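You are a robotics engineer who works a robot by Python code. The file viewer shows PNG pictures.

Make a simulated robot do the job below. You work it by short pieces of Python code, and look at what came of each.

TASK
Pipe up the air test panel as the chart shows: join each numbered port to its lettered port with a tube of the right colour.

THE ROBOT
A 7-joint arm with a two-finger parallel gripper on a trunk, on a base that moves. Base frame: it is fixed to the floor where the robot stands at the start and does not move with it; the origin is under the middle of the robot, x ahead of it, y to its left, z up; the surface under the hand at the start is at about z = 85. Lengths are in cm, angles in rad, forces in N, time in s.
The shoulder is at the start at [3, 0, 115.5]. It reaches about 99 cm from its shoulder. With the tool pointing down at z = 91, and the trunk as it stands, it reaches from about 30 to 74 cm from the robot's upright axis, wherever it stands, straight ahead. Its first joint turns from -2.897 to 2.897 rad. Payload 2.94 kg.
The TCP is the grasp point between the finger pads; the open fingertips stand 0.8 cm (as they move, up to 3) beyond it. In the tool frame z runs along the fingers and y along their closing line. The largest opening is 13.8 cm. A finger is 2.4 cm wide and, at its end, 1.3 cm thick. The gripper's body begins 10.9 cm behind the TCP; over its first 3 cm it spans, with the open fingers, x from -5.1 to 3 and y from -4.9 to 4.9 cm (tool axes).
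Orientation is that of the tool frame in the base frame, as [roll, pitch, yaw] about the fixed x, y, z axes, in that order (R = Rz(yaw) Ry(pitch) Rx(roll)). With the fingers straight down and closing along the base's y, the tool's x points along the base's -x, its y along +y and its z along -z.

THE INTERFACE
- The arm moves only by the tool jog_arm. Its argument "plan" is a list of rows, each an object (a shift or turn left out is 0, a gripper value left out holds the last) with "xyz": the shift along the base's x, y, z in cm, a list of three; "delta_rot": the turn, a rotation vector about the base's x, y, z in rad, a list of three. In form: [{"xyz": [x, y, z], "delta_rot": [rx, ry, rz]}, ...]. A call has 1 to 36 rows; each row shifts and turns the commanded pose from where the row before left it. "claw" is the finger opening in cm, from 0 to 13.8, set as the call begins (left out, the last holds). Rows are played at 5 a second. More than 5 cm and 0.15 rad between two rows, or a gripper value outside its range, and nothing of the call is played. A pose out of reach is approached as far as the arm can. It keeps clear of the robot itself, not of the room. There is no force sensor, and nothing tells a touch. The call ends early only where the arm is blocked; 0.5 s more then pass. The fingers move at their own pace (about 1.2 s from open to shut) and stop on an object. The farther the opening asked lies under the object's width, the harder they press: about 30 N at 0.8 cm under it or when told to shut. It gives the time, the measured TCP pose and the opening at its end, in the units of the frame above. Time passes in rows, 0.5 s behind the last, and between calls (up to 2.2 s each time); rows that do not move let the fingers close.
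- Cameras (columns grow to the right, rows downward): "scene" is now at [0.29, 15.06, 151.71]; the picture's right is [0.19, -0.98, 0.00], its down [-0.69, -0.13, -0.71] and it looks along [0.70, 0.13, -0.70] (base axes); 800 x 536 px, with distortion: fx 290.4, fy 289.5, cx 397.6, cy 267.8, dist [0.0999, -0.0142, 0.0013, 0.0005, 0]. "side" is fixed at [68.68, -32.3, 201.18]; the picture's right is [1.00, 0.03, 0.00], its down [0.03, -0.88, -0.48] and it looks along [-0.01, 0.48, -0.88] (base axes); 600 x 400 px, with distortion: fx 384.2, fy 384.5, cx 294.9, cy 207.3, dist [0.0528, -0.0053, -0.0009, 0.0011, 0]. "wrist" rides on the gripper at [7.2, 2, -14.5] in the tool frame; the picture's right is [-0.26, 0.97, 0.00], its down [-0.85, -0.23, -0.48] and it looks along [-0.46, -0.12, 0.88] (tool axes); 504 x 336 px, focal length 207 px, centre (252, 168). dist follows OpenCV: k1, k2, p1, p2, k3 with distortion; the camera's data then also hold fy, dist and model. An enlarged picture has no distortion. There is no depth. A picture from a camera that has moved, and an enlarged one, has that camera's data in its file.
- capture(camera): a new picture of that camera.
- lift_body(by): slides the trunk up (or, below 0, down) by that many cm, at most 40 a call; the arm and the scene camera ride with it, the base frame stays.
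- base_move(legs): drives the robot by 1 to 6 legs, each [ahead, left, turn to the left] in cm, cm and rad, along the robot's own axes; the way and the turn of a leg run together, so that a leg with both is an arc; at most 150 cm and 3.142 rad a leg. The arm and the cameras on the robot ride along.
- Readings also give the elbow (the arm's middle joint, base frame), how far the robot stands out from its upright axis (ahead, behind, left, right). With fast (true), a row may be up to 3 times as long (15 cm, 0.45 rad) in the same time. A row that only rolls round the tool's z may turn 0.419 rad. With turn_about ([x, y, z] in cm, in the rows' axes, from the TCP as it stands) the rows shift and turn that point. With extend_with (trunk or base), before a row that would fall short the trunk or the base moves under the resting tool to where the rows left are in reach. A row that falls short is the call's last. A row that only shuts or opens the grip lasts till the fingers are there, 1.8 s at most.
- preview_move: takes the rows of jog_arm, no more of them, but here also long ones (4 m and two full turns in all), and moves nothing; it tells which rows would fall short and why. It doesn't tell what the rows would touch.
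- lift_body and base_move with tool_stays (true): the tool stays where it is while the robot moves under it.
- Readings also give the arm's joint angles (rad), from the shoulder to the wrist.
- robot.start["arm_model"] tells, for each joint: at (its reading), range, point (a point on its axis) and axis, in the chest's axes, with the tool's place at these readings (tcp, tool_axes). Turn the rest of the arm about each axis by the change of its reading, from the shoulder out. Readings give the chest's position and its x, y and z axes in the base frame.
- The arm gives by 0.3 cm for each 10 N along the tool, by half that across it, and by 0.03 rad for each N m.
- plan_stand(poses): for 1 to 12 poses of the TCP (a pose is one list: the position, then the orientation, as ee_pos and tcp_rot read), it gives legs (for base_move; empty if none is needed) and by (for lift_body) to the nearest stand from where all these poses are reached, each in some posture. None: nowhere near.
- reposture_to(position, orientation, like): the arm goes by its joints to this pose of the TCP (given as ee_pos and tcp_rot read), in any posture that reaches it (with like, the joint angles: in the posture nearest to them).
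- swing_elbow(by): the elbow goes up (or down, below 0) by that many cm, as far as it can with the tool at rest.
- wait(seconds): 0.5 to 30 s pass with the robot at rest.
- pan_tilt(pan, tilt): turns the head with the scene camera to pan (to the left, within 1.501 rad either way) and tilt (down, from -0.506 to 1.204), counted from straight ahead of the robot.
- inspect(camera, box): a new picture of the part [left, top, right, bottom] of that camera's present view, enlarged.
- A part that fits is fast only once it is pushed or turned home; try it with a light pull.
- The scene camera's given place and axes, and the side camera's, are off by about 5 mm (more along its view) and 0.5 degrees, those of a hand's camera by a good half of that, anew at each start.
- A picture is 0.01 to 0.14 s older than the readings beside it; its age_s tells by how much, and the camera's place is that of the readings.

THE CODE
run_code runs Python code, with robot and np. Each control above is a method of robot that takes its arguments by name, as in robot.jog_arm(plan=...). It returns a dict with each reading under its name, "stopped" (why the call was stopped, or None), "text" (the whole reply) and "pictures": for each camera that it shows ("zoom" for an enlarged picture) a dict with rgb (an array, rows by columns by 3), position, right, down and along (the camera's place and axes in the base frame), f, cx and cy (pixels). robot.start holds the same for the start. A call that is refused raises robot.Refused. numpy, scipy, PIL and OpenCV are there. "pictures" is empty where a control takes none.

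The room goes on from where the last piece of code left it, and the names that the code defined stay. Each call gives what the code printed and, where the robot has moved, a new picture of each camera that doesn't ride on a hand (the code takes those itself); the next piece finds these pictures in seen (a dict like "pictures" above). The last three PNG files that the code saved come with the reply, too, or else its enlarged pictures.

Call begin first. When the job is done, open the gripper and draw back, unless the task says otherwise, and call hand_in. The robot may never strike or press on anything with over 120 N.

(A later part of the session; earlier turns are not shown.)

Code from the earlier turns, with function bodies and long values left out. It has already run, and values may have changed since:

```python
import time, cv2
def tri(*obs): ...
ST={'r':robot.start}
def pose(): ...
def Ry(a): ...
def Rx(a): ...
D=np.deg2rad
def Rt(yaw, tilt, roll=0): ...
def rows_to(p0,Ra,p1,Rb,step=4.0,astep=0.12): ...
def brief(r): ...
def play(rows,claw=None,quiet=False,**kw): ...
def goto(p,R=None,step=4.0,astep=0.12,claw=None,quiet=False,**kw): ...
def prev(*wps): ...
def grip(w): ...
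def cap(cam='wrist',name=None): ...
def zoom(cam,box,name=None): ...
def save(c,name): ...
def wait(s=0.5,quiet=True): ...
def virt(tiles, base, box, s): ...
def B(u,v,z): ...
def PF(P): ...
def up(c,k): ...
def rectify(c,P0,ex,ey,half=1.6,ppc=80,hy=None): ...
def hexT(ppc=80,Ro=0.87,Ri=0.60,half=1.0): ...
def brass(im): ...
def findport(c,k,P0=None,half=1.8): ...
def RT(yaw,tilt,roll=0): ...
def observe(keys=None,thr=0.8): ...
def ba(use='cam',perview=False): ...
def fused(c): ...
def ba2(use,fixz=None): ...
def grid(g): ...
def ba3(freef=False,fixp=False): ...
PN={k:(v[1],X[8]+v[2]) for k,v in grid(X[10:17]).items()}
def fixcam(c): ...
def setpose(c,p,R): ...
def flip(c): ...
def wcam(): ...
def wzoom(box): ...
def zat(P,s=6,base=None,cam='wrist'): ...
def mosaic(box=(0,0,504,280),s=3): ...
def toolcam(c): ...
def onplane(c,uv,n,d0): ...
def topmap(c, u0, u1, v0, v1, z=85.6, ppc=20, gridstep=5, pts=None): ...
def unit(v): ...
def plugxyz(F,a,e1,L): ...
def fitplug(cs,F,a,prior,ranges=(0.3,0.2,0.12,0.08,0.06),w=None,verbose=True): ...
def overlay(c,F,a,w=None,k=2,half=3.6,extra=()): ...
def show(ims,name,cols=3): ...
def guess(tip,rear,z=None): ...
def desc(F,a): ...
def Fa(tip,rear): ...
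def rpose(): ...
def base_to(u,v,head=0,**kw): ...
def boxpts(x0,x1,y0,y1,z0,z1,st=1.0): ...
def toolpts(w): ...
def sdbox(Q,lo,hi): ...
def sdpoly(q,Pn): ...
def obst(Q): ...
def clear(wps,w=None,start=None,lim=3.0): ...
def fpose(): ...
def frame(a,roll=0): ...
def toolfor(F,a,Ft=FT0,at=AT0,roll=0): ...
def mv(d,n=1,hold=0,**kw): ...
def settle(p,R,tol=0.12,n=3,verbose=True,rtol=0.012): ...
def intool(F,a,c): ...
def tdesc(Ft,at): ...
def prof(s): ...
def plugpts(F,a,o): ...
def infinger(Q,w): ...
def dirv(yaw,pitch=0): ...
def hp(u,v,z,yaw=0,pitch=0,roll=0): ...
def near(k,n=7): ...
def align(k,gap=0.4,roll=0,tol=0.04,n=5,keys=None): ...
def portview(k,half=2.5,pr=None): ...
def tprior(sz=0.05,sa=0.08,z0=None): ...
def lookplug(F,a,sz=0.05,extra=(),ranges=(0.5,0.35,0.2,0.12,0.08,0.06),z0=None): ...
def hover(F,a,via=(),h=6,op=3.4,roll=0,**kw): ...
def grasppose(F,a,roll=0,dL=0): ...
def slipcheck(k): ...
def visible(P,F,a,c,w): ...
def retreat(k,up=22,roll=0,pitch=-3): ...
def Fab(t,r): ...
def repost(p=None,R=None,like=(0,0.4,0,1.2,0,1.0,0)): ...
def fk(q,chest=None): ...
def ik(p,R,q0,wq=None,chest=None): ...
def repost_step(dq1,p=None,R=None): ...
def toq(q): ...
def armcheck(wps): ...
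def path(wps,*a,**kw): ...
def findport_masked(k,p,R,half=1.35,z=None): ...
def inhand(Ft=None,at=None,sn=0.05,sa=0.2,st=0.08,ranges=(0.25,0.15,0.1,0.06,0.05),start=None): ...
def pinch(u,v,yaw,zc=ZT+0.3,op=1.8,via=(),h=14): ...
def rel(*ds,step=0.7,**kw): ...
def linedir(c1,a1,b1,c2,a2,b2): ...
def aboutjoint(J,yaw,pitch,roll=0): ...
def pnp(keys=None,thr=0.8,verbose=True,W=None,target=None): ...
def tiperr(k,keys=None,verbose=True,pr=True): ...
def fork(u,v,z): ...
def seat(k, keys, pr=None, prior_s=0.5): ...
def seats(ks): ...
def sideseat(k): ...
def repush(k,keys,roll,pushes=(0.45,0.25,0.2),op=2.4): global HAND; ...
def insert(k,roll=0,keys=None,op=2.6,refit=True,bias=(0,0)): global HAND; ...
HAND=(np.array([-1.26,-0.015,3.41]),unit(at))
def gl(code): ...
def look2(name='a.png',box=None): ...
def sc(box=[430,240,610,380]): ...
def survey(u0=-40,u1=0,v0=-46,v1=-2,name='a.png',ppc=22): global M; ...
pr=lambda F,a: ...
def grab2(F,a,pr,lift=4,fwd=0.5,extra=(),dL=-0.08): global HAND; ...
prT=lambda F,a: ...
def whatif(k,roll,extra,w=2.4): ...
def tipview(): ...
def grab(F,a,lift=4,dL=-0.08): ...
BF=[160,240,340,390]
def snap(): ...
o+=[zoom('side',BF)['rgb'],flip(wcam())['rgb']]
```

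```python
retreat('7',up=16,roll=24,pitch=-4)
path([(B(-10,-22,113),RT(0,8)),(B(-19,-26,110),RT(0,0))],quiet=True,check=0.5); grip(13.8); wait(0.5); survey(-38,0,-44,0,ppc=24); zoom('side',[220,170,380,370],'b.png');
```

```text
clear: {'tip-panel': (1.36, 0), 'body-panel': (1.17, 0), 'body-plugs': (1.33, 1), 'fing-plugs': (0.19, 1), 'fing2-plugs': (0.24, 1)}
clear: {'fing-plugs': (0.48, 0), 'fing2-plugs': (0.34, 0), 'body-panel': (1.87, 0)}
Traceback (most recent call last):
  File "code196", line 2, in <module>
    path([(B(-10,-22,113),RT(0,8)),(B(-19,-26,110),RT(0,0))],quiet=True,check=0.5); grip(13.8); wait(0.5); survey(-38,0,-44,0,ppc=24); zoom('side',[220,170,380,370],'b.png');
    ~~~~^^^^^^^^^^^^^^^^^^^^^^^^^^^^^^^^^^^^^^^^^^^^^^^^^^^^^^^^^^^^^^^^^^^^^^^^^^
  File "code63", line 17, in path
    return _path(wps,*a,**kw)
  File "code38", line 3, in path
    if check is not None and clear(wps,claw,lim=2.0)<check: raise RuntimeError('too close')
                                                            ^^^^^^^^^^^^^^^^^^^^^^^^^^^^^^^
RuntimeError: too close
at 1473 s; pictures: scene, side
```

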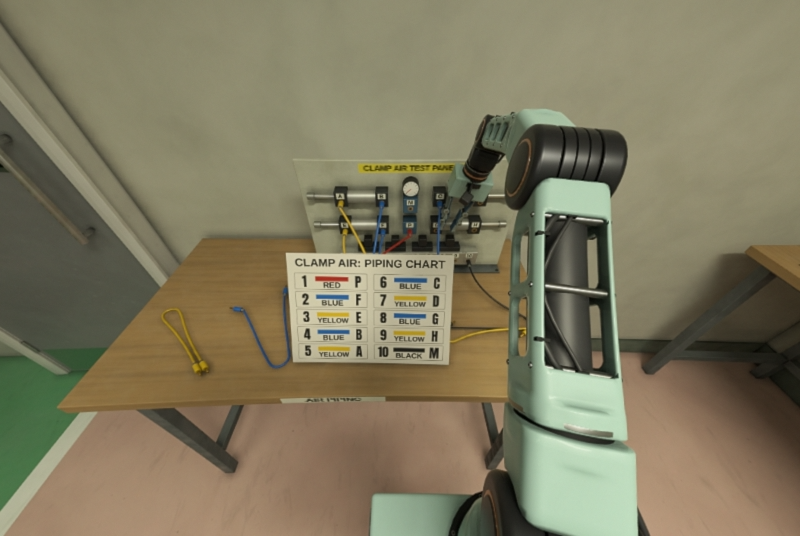

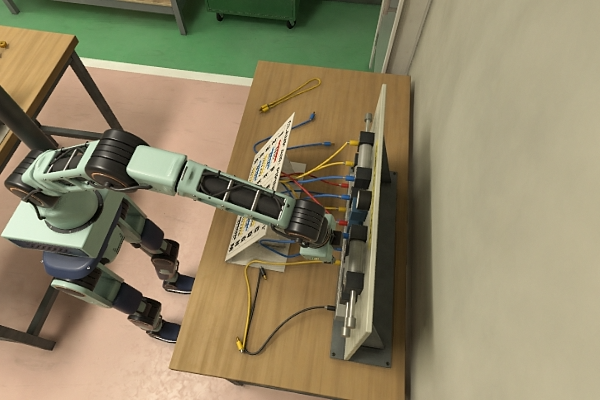

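```python
rel((-0.5,-6,0),step=1.0,check=0.0)
path([(B(-10,-24,112),RT(0,8)),(B(-19,-26,110),RT(0,0))],quiet=True,check=0.5); grip(13.8); wait(0.5); survey(-38,0,-44,0,ppc=24); zoom('side',[220,170,380,370],'b.png');
```

```text
clear: {'fing-plugs': (0.08, 0), 'fing2-plugs': (0.21, 0), 'body-panel': (1.53, 0)}
clear: {}
t 1478.8 p [59.23, -7.96, 109.58] rot [3.14, -0.001, 3.024] g 13.79 q [0.302, 0.665, -0.002, 1.368, 0.002, 1.11, -0.314] el [29.34, 5.71, 149.22]
at 1479 s; pictures: scene, side, a.png, b.png
```

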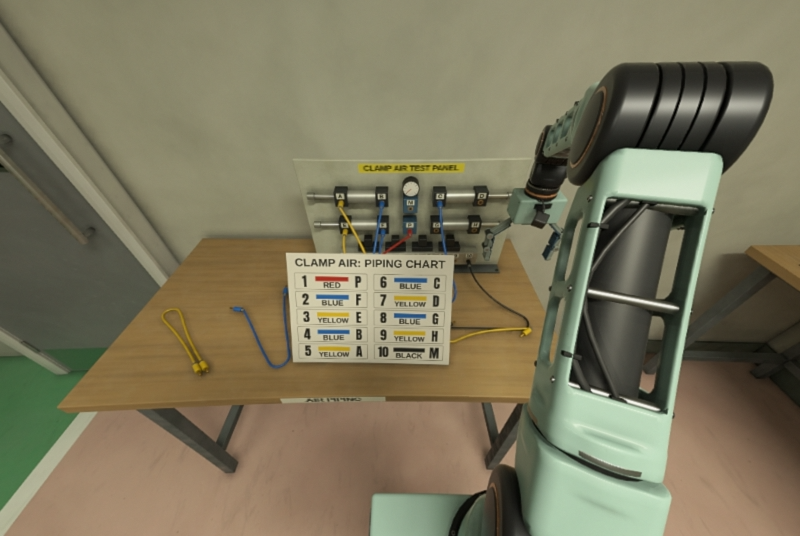

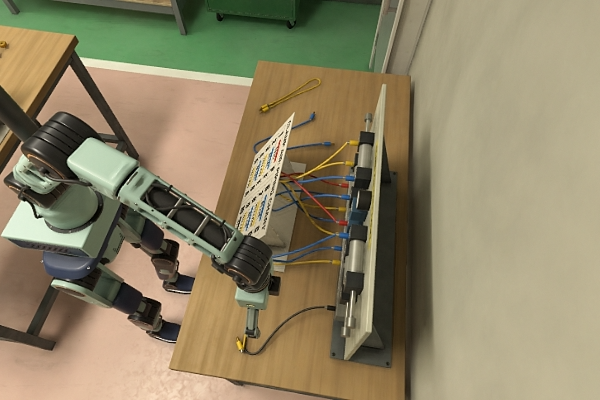

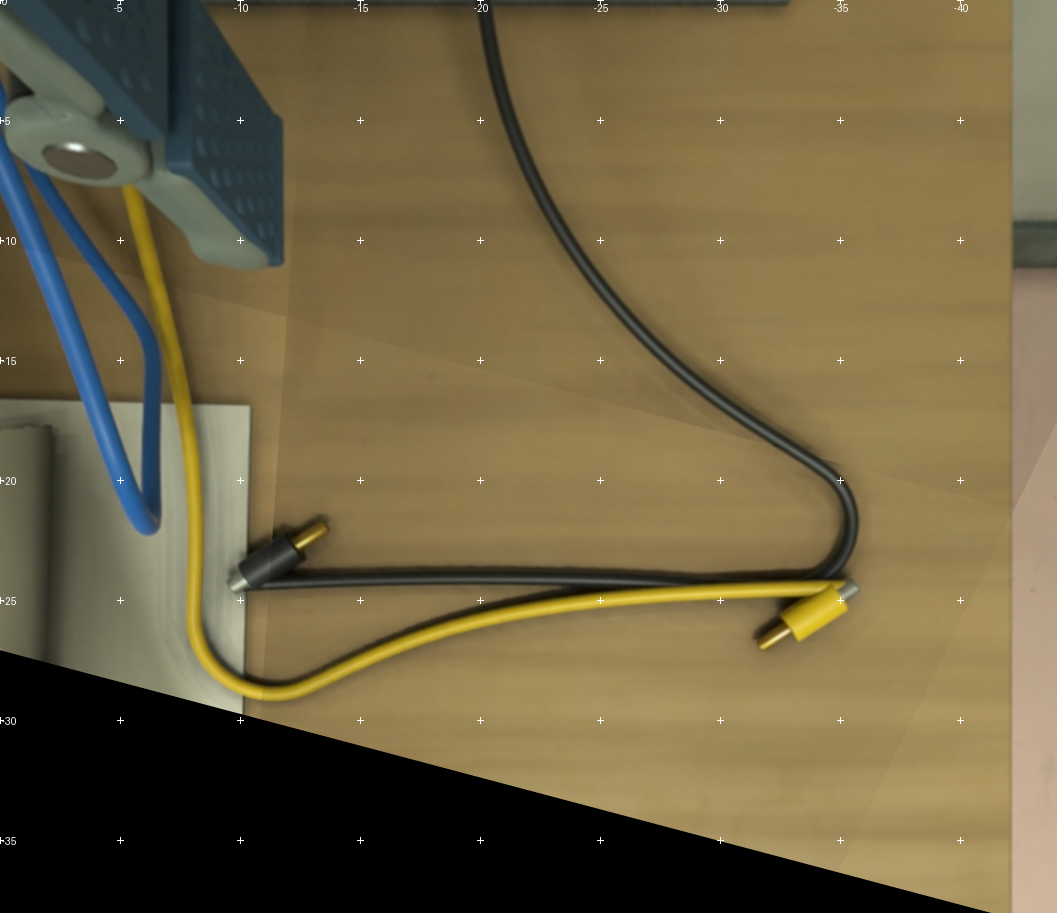

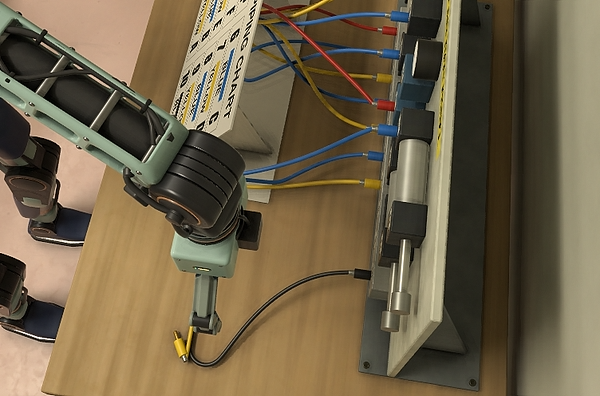

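```python
path([(B(-16,-22,130),RT(0,12))],quiet=True,check=0.5,claw=3.0)
base_to(-74,52)
path([(B(-20,52,118),RT(20,5)),(B(-18,52,108),RT(30,0))],quiet=True,check=0.5); grip(13.8); wait(0.5); survey(-42,0,34,78,ppc=22)
```

```text
clear: {}
t 1486.8 p [72.54, 57.52, 130.4] rot [-3.134, 0.208, 3.042] g 2.96 q [0.246, 0.442, 0.023, 1.147, 0.031, 1.351, -0.237] el [34.02, 69.67, 154.42]  
base at [-74.736  51.642] 0.8892686739677309
clear: {}
t 1490.0 p [69.35, 69.98, 107.79] rot [3.14, -0.003, -2.742] g 13.83 q [0.101, 0.578, 0.129, 1.581, -0.087, 0.991, -0.454] el [38.4, 72.12, 151.4]
at 1491 s; pictures: scene, side, a.png
```

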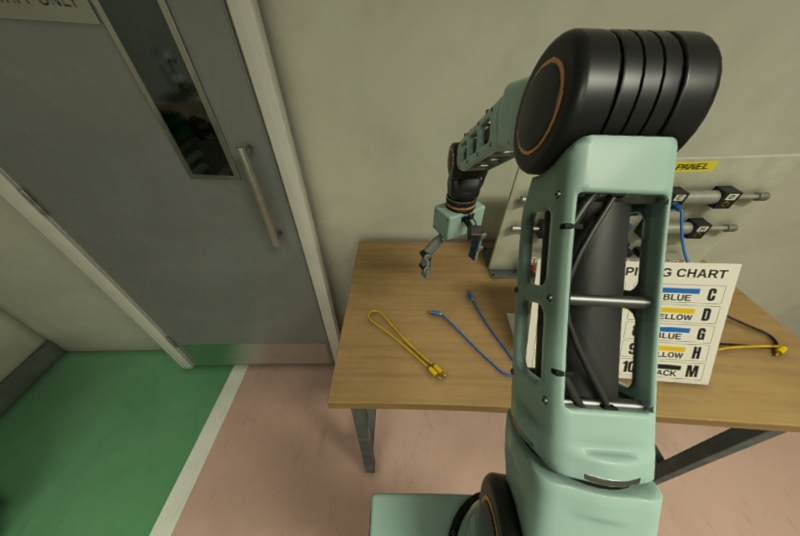

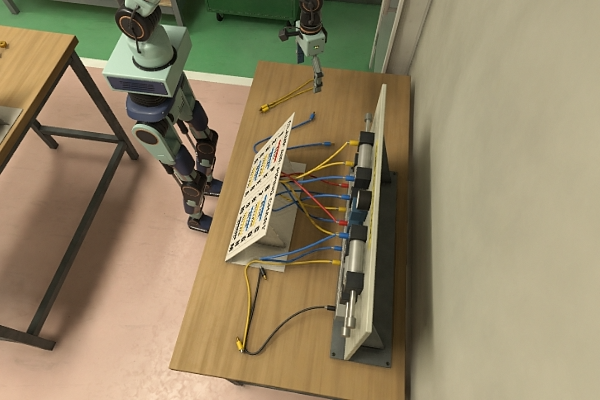

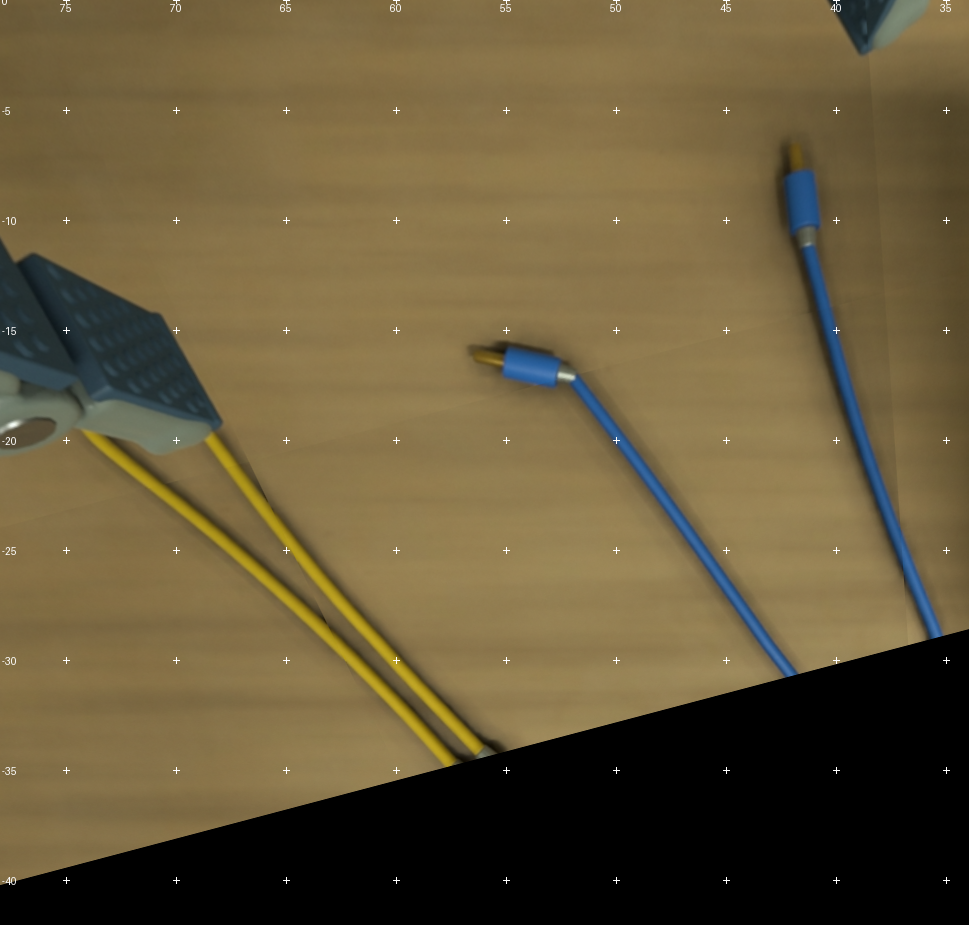

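```python
F,a=Fa((-16.0,56.5),(-17.1,51.9))
F,a,z=hover(F,a,via=[(B(-18,52,106),RT(55,10))],op=3.0)
grab(F,a,lift=2.5)
p,R=pose(); J=PF(p+R@(HAND[0]-3.2*HAND[1])); path([aboutjoint(J,55,4),aboutjoint(J,36,9)],step=1,astep=0.08,quiet=True,check=0.5); wait(2.5)
p,R=pose(); save(zat(p+R@(HAND[0]-3.2*HAND[1]),3),'b.png')
```

```text
clear: {}
fit n 79 med err 0.003 out 3 sd [0.014 0.027 0.041 0.004 0.007]
   F [-16.37  54.95  85.79] yaw 78.1 pitch 1.3
fit n 77 med err 0.005 out 2 sd [0.018 0.036 0.04  0.004 0.007]
F [-16.43  54.78  85.73] yaw 78.1 pitch 0.1
fit n 77 med err 0.006 out 3 sd [0.019 0.037 0.038 0.004 0.006]
F [-16.33  54.83  85.77] yaw 78.0 pitch 0.8
   before closing Ft [-1.38 -0.04  3.36] tilt 19.4 yaw 0.3
   grip 1.39
fit n 51 med err 0.008 out 3 sd [0.028 0.011 0.053 0.006 0.006]
Ft [-1.41 -0.    3.39] tilt 18.9 yaw -0.3 tip [-2.74 -0.01  3.84]
clear: {}
at 1505 s; pictures: scene, side, a.png, b.png
```

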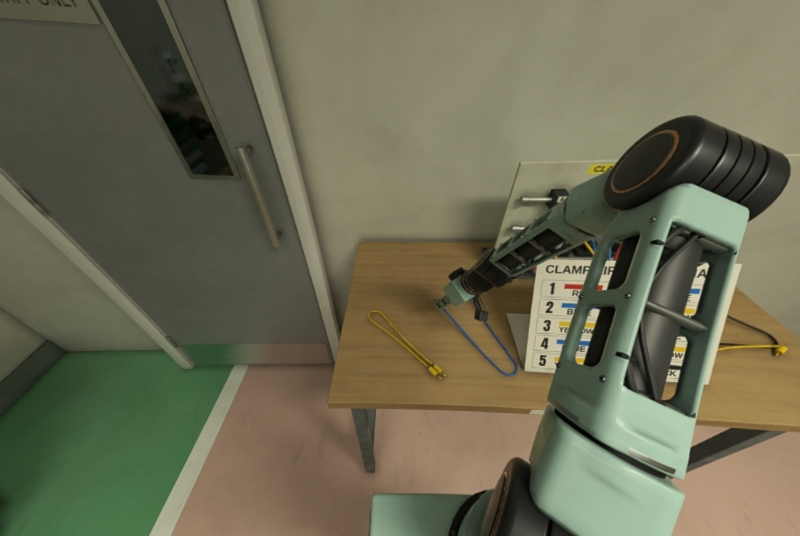

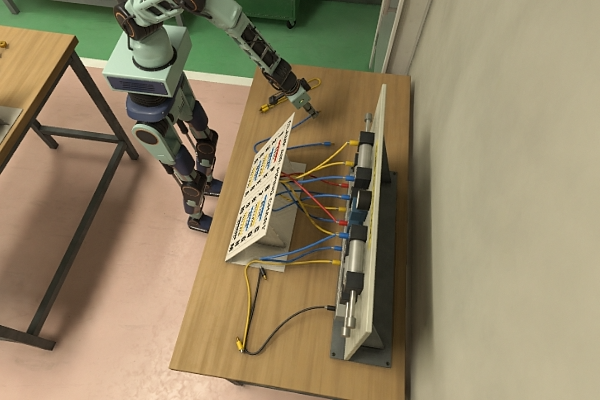

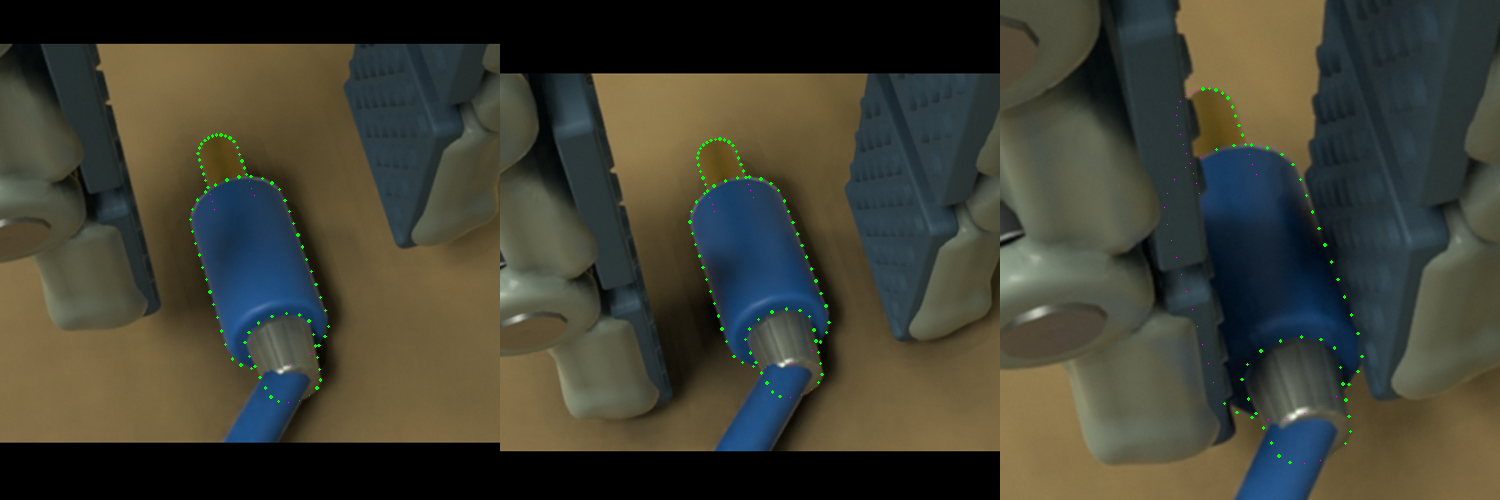

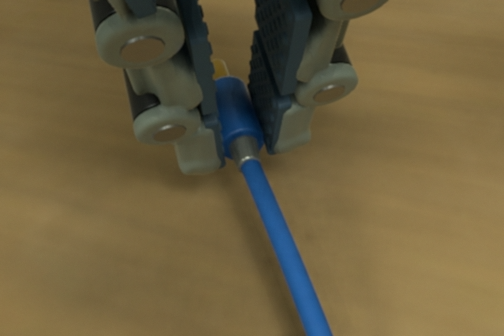

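```python
path([hp(-13,57,98,30,16),hp(-10,60,112,22,24),hp(-6,60,128,12,28),hp(-3,58,143,5,31)],step=1.6,quiet=True,check=0.8); print(ST['r']['joint angles']); o=[sc([250,60,600,400])]
path([hp(-3,53,154,0,35),hp(-5,48,167.5,0,42)],step=2,quiet=True,check=0.8); wait(1); print(ST['r']['joint angles'])
Cs=zoom('scene',[300,30,600,300]); S=zoom('side',[280,0,400,130]); save(Cs,'a.png'); save(S,'b.png')
```

```text
arm: min q2 0.17 forearm-chart 9.0
clear: {}
[-0.009, 0.182, 0.087, 1.382, -0.037, 0.714, 0.026]
arm: min q2 0.20 forearm-chart 9.0
clear: {}
[0.133, 0.318, 0.042, 0.569, 0.068, 1.197, -0.082]
at 1519 s; pictures: scene, side, a.png, b.png
```

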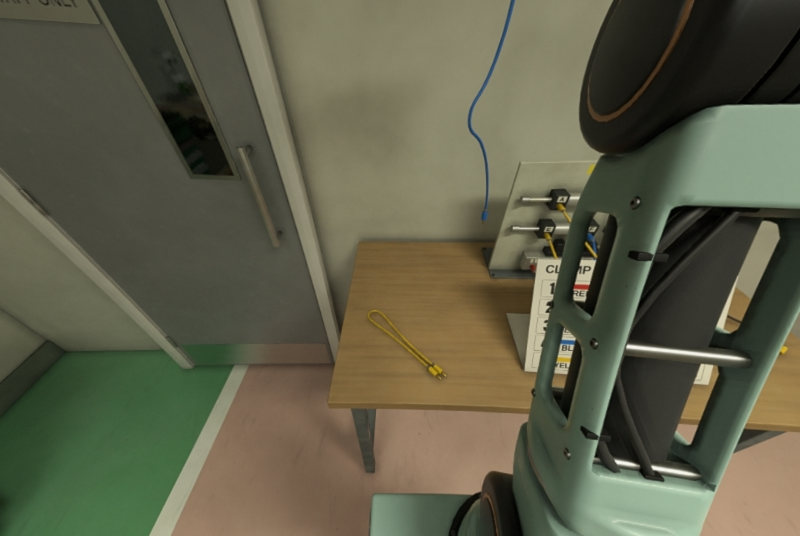

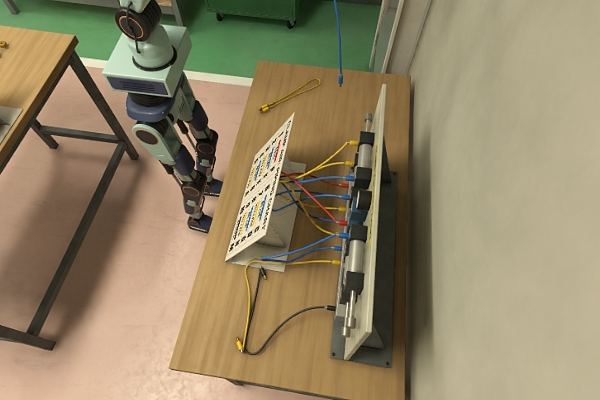

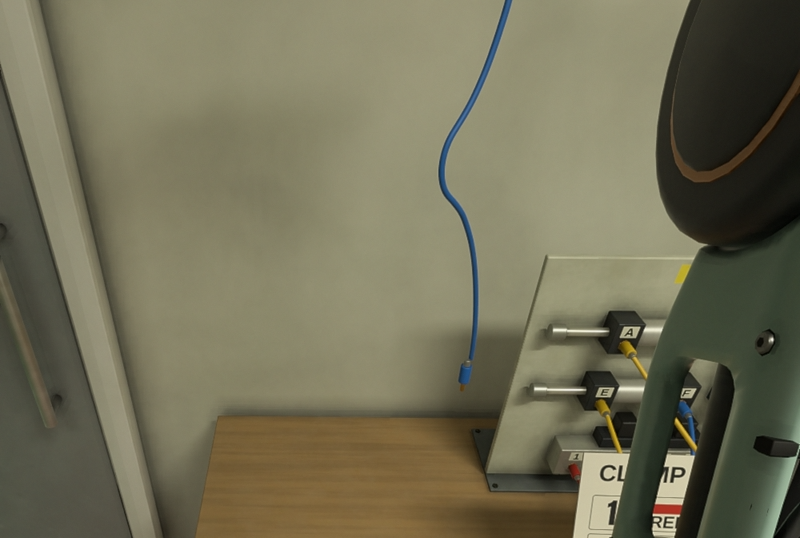

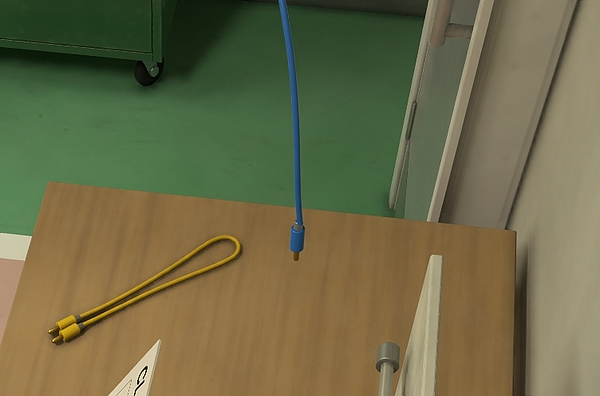

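```python
P,er=tri((Cs,(462,391)),(S,(296,261))); print(PF(P),er)
base_to(-79,50); wait(2); Cs=zoom('scene',[300,30,600,300]); S=zoom('side',[280,0,400,130]); show([cv2.resize(Cs['rgb'],(600,402)),S['rgb']],'a.png')
if P[2]>112:
    base_to(-79,-16); wait(1); p,R=pose(); print(PF(p+R@HAND[0]))
```

```text
[ -6.994  44.264 111.981] [0.23, 0.23]
t 1522.5 p [74.07, 63.45, 167.71] rot [-3.128, 1.065, 3.037] g 1.36 q [0.133, 0.307, 0.042, 0.59, 0.068, 1.183, -0.084] el [25.74, 71.79, 156.37]  
base at [-78.955  49.821] 0.8892686739677309
at 1525 s; pictures: scene, side, a.png
```

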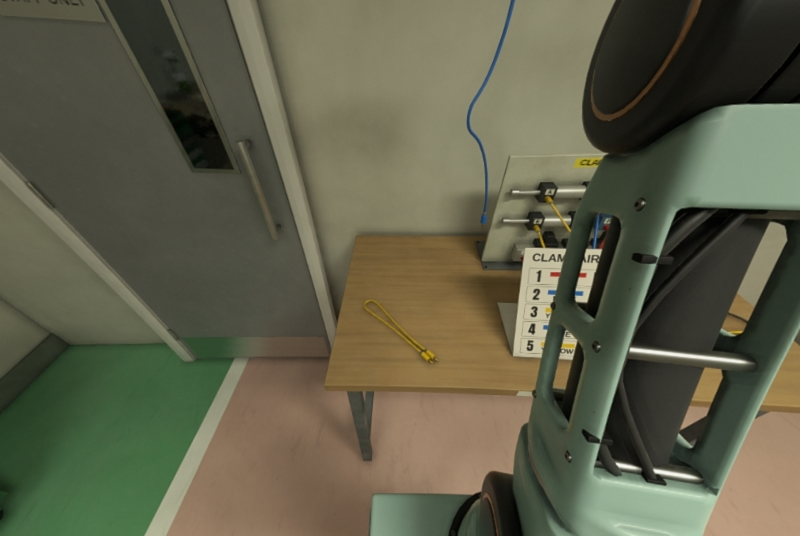

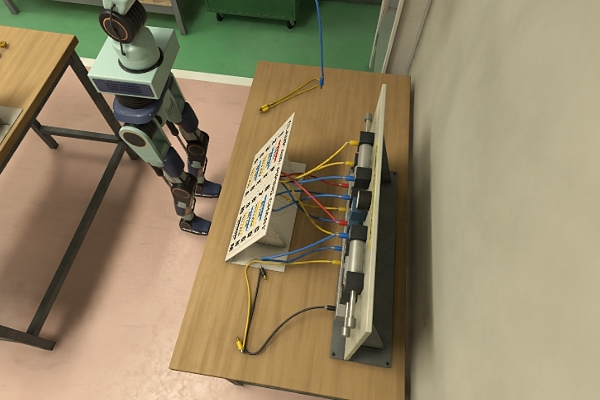

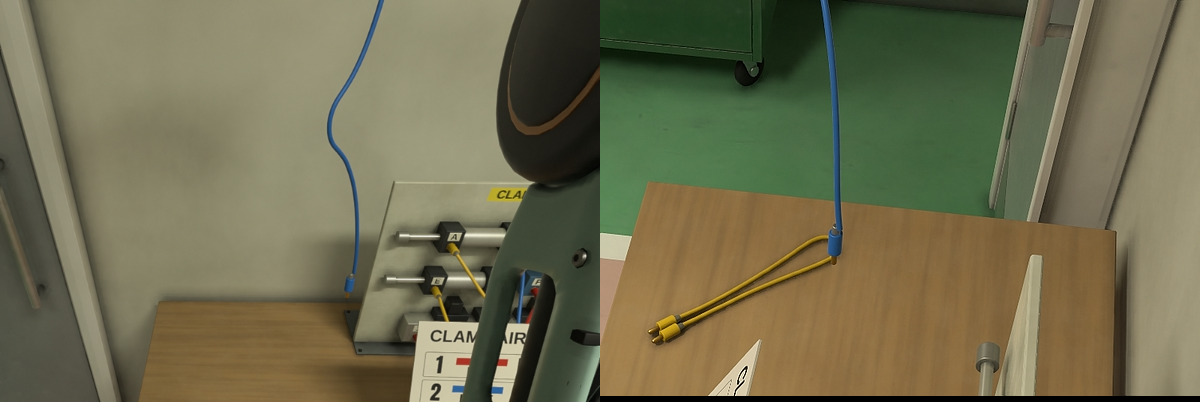

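```python
p,R=pose(); Fp=PF(p+R@HAND[0]); path([hp(Fp[0]-0.5,Fp[1],170,0,46)],step=1,quiet=True,check=0.8); print(ST['r']['joint angles'])
base_to(-79,-18); p,R=pose(); print(PF(p+R@HAND[0]))
show([sc([350,30,650,300]),zoom('side',[220,170,370,320])['rgb']],'a.png')
```

```text
clear: {}
[0.14, 0.283, 0.045, 0.597, 0.08, 1.134, -0.087]
t 1534.8 p [65.67, -2.81, 170.2] rot [-3.132, 1.131, 3.041] g 1.36 q [0.14, 0.283, 0.045, 0.599, 0.08, 1.133, -0.087] el [16.89, 5.21, 156.86]  
base at [-78.741 -17.179] 1.241048971798695
[ -9.466 -20.488 170.035]
at 1535 s; pictures: scene, side, a.png
```

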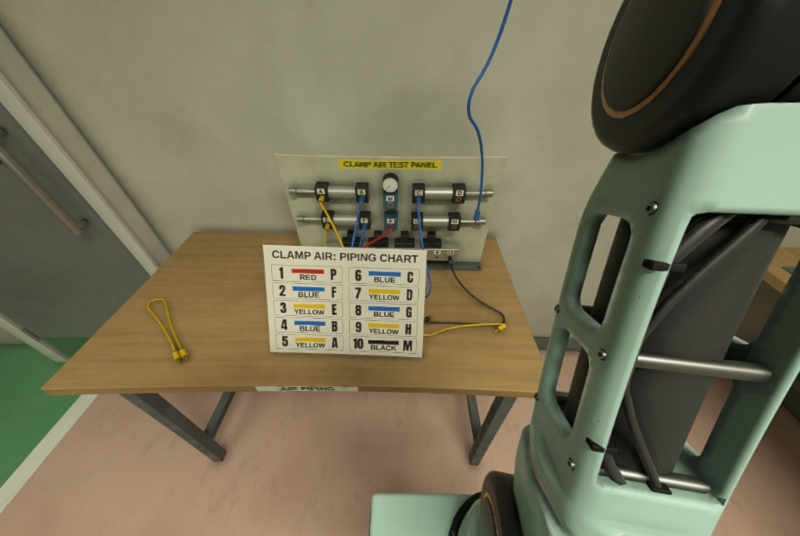

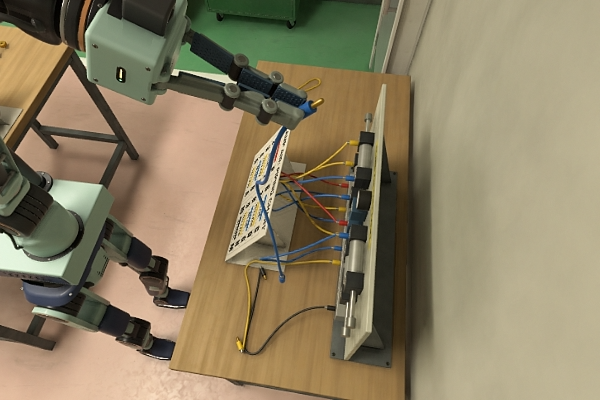

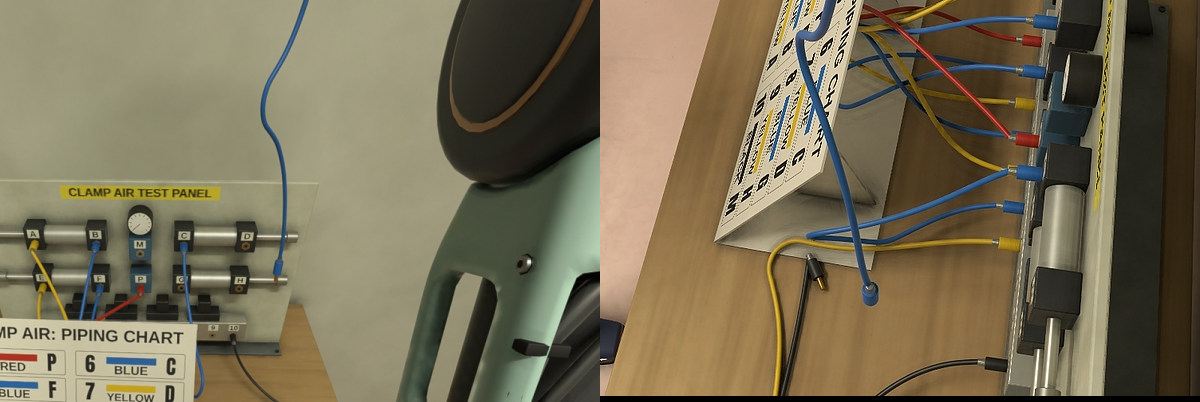

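```python
BL=[250,250,370,380]; o=[]
base_to(-78,-12,tool_stays=True)
path([hp(-5,-25,157,8,35),hp(0,-29,145,18,27)],step=1.6,quiet=True,check=0.8)
path([hp(1,-30,141,20,24),hp(1,-30,138.3,20,24)],step=0.5,quiet=True,check=0.8); snap()
for w in [(-1.5,-28.2,137,20,23),(-6,-25,134.3,18,21),(-10.5,-22,129.5,14,18),(-14.5,-19.5,122,8,13)]:
    path([hp(*w)],step=1.0,quiet=True,check=0.8); snap()
show(o,'a.png',3); print(ST['r']['joint angles'])
```

```text
t 1538.7 p [65.57, -2.51, 170.14] rot [-3.129, 1.133, 3.045] g 1.36 q [0.264, 0.286, 0.065, 0.595, 0.202, 1.15, -0.197] el [17.74, 8.08, 156.82]  
base at [-78.075 -11.888] 0.012942662294470608
clear: {}
Traceback (most recent call last):
  File "code203", line 3, in <module>
    path([hp(-5,-25,157,8,35),hp(0,-29,145,18,27)],step=1.6,quiet=True,check=0.8)
    ~~~~^^^^^^^^^^^^^^^^^^^^^^^^^^^^^^^^^^^^^^^^^^^^^^^^^^^^^^^^^^^^^^^^^^^^^^^^^
  File "code63", line 17, in path
    return _path(wps,*a,**kw)
  File "code38", line 8, in path
    if 'every row is in reach' not in t: raise RuntimeError(t)
                                         ^^^^^^^^^^^^^^^^^^^^^
RuntimeError: would fall short: row 2 (row 2: the arm is stretched; short by 2.9 cm and 0.052 rad; no clear posture reaches the last pose from here; it does with the base 10.0 cm ahead and 0.0 to the left; it does with the tool turned by [-0.087, -0.209, -0.14] rad about the base axes; with extend_with the robot looks for a place from which the rows are in reach)
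at 1540 s; pictures: scene, side
```

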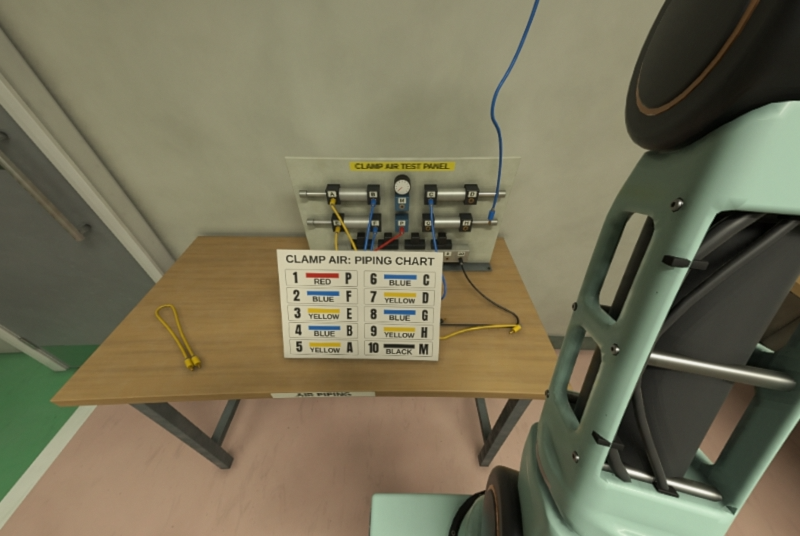

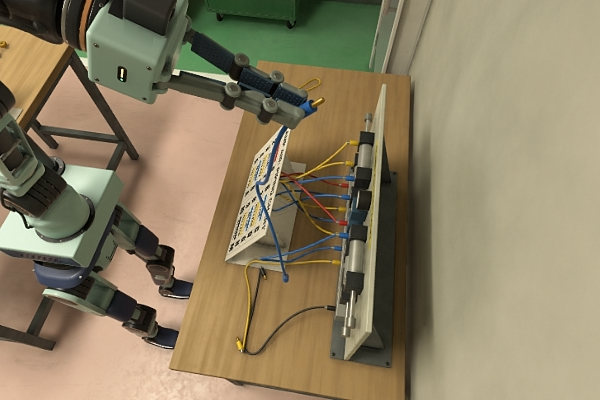

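```python
LW=[hp(-7,-24,158,6,39),hp(-2,-29,146,15,32),hp(-0.5,-30.5,141.5,18,30),hp(-0.5,-30.5,138.9,18,30)]+[hp(*w) for w in [(-2.7,-28.6,137.5,18,28),(-6.5,-25.3,134.6,17,24),(-10.5,-22,129.5,14,18),(-14.5,-19.5,122,8,13)]]
q=np.array(ST['r']['joint angles']); ok=True
for w in LW:
    q,e=ik(*w,q); print(q[[1,3]].round(2),round(e,3),end='; '); ok&=e<0.01 and q[3]>0.3 and q[1]>0.12
if ok:
    o=[]
    path(LW[:2],step=1.6,quiet=True,check=0.8)
    path(LW[2:4],step=0.5,quiet=True,check=0.8); snap()
    for w in LW[4:]:
        path([w],step=1.0,quiet=True,check=0.8); snap()
    show(o,'a.png',3); print(ST['r']['joint angles'])
```

```text
[0.27 0.92] 0.0; [0.55 0.77] 0.0; [0.65 0.71] 0.0; [0.62 0.84] 0.0; [0.52 1.02] 0.0; [0.38 1.27] 0.0; [0.28 1.5 ] 0.0; [0.21 1.76] 0.0; clear: {}
clear: {}
clear: {}
clear: {}
clear: {}
arm: min q2 0.21 forearm-chart 9.0
clear: {}
[0.344, 0.215, 0.133, 1.761, 0.272, 0.656, -0.546]
at 1556 s; pictures: scene, side, a.png
```

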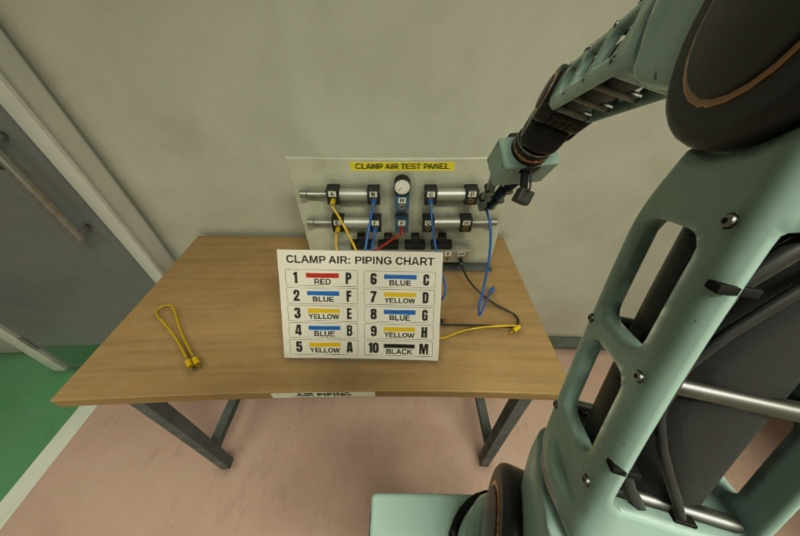

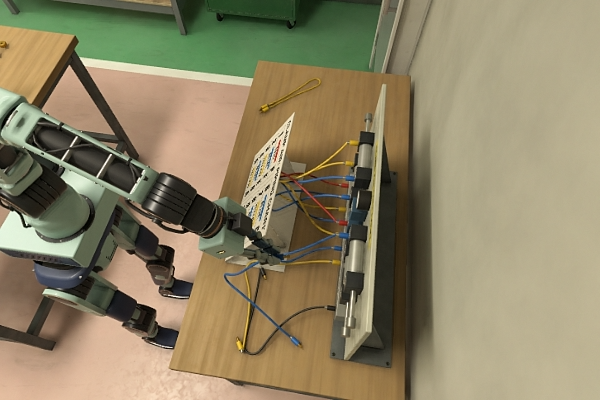

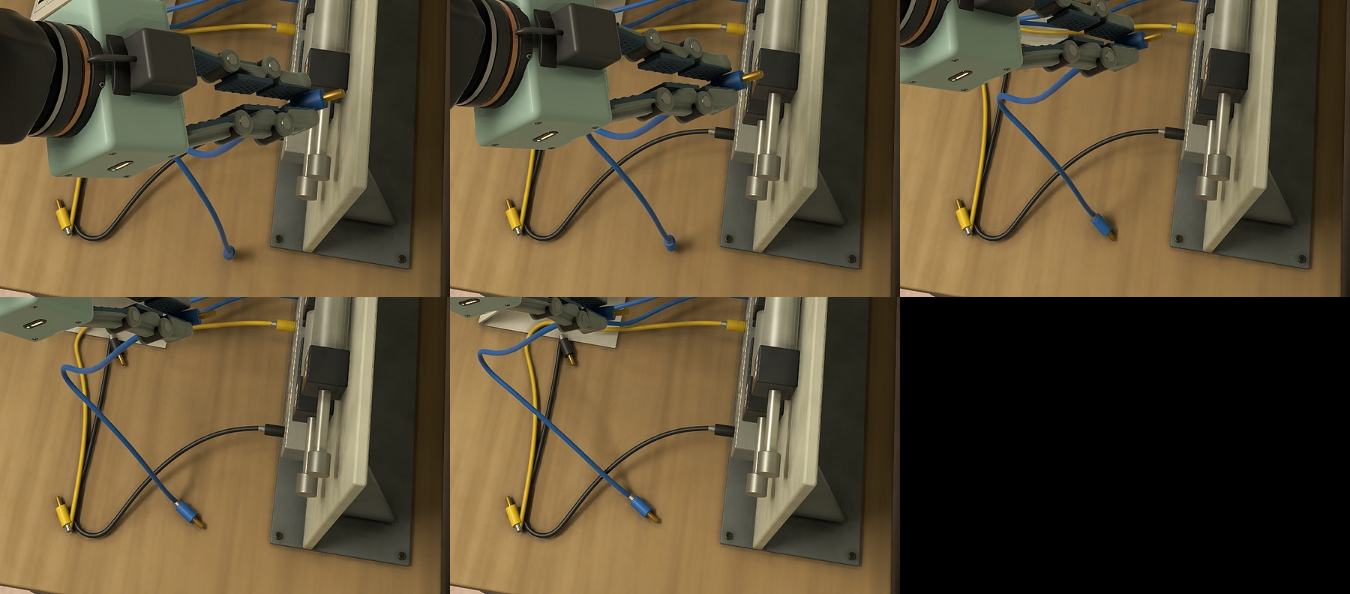

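```python
o=[]
path([hp(-13,-19,112,4,6,8)],step=1.0,quiet=True,check=0.8); snap()
path([hp(-9,-17,104,0,0,15)],step=1.0,quiet=True,check=0.8); snap()
path([hp(-5,-15,97.5,0,-2,18),hp(-2.5,-12.7,93.8,0,-2,18),hp(-2.2,-11.5,91.3,0,0,18)],step=1.0,quiet=True,check=0.5); wait(0.5); snap(); o.append(flip(wcam())['rgb']); show(o,'a.png',2); print(ST['r']['joint angles']); pnp();
```

```text
clear: {}
clear: {}
clear: {}
[0.222, 1.056, 0.154, 1.206, 0.365, 0.632, -0.386]
pnp [] d(uvz) [0. 0. 0.] rms None
at 1566 s; pictures: scene, side, a.png
```

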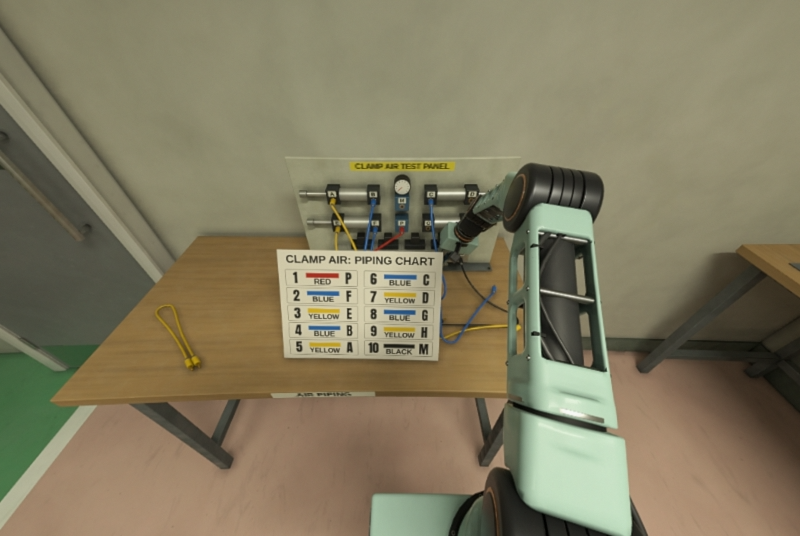

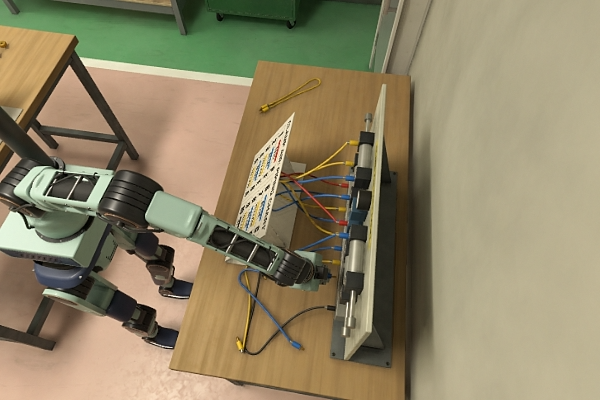

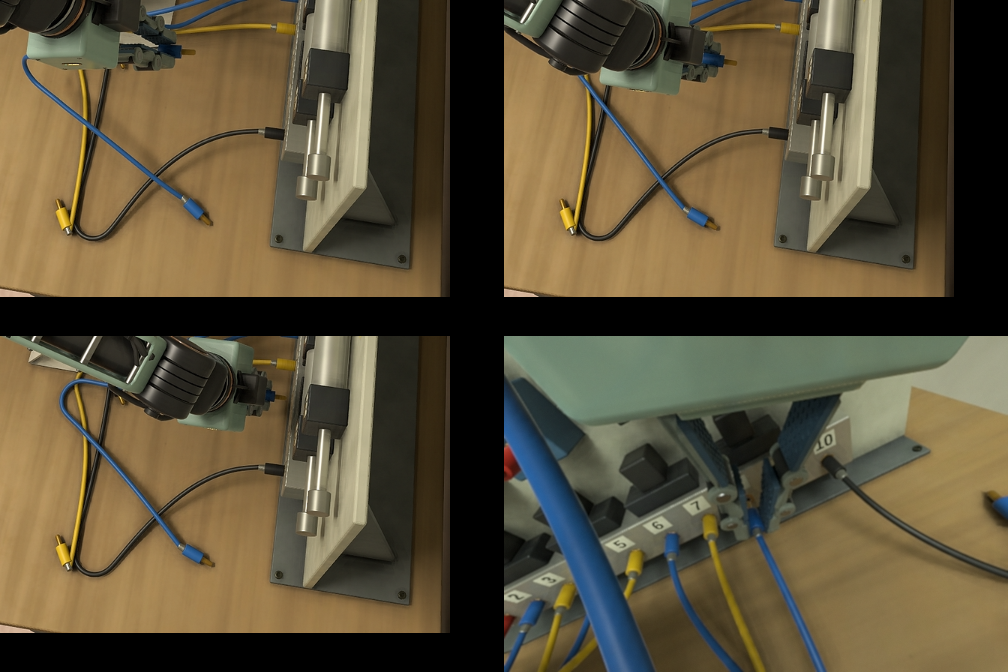

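```python
insert('8',18,keys=['9'],op=2.4)
```

```text
fit n 51 med err 0.007 out 0 sd [0.027 0.01  0.051 0.006 0.006]
Ft [-1.43  0.01  3.35] tilt 17.4 yaw -0.1 tip [-2.76  0.    3.77]
  tip [-0.23  0.05  0.02] y-0.2 p0.2 n 1 tries 2 port seen at [ 0. -0. -0.] 0.97
  tip [0.   0.   0.04] y-0.2 p0.2 n 1   lag 0.06
  tip [ 0.25  0.1  -0.04] y-0.2 p0.2 n 0   lag 0.12
  tip [ 0.37  0.03 -0.13] y-0.3 p0.0 n 0   lag 0.29
  tip [ 0.77  0.09 -0.11] y-0.1 p-0.2 n 0   lag 0.33 slip 0.08
  tip [ 0.83  0.01 -0.1 ] y0.1 p-0.8 n 0   lag 0.72 slip 0.07
  tip [1.33 0.05 0.04] y-0.0 p-0.7 n 0   lag 0.57 slip 0.04
  tip [1.37 0.03 0.03] y0.2 p-1.0 n 0   lag 0.78 slip 0.04
  tip [1.39 0.01 0.05] y-0.1 p0.2 n 0   pull test: moved 0.02
seat 8 F [  0.01 -11.5   91.14] yaw 0.0 pitch 0.4
PLUGGED ['1', '10', '2', '3', '4', '5', '6', '7', '8', 'A', 'B', 'C', 'E', 'F', 'P']
at 1574 s; pictures: scene, side, a.png
```

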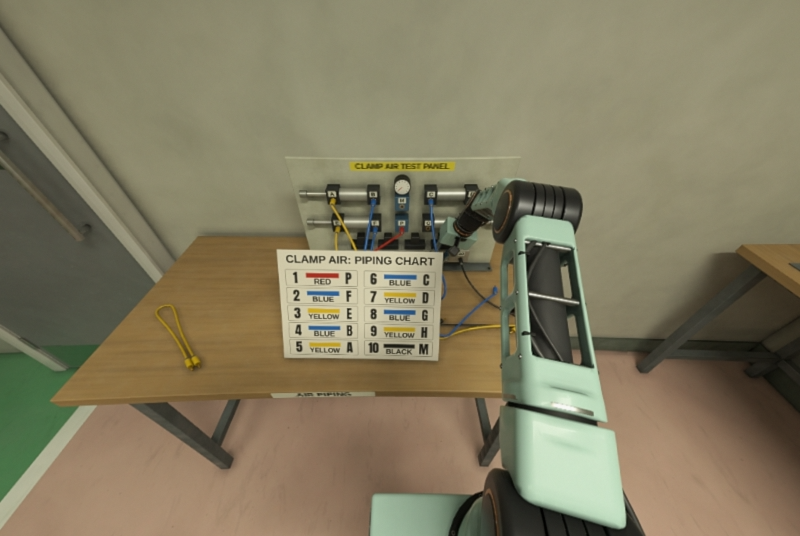

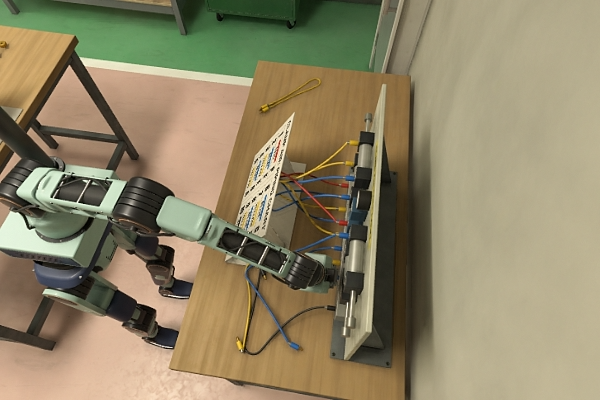

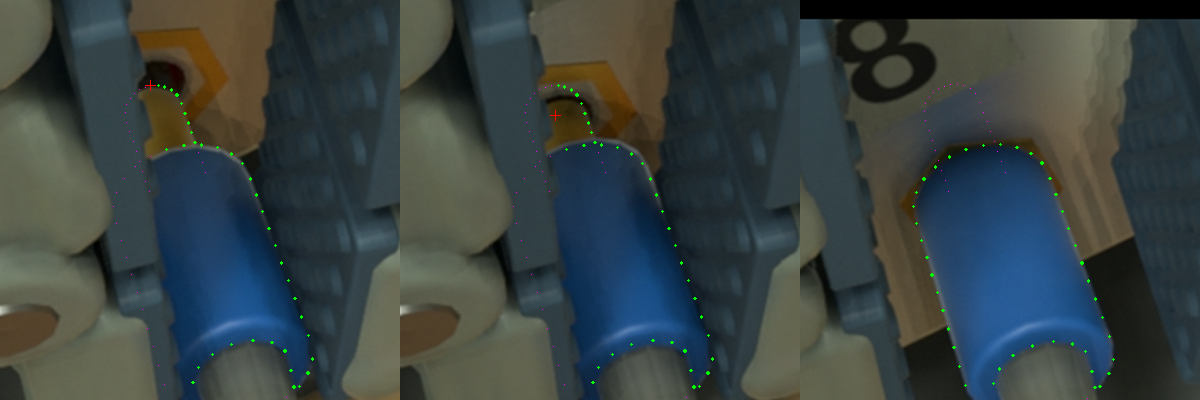

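```python
def retreat2(k,roll,up=14,side=None):
    v,z=PN[k]; s,c=-np.sin(D(roll)),np.cos(D(roll)); side=up*s/c*1.2 if side is None else side
    wps=[hp(-1.0,v+3*s,z+3*c,roll=roll),hp(-2.0,v+7*s*1.2,z+7*c,0,-3,roll),hp(-3,v+side,z+up,0,-3,roll*0.7)]
    if clear(wps[1:],start=wps[0],lim=1.5)<0.3: raise RuntimeError('too close')
    path(wps,step=1.5,quiet=True,check=None)
retreat2('8',18,up=13,side=-9)
path([(B(-11,-29,104),RT(-20,8))],quiet=True,check=0.5,claw=3.0); wait(0.5)
z=zat(B(-10,-32,85.7),3); topmap(z,-18,-2,-42,-22,z=85.7,ppc=36,gridstep=2).save('a.png')
```

```text
clear: {}
clear: {}
at 1579 s; pictures: scene, side, a.png
```

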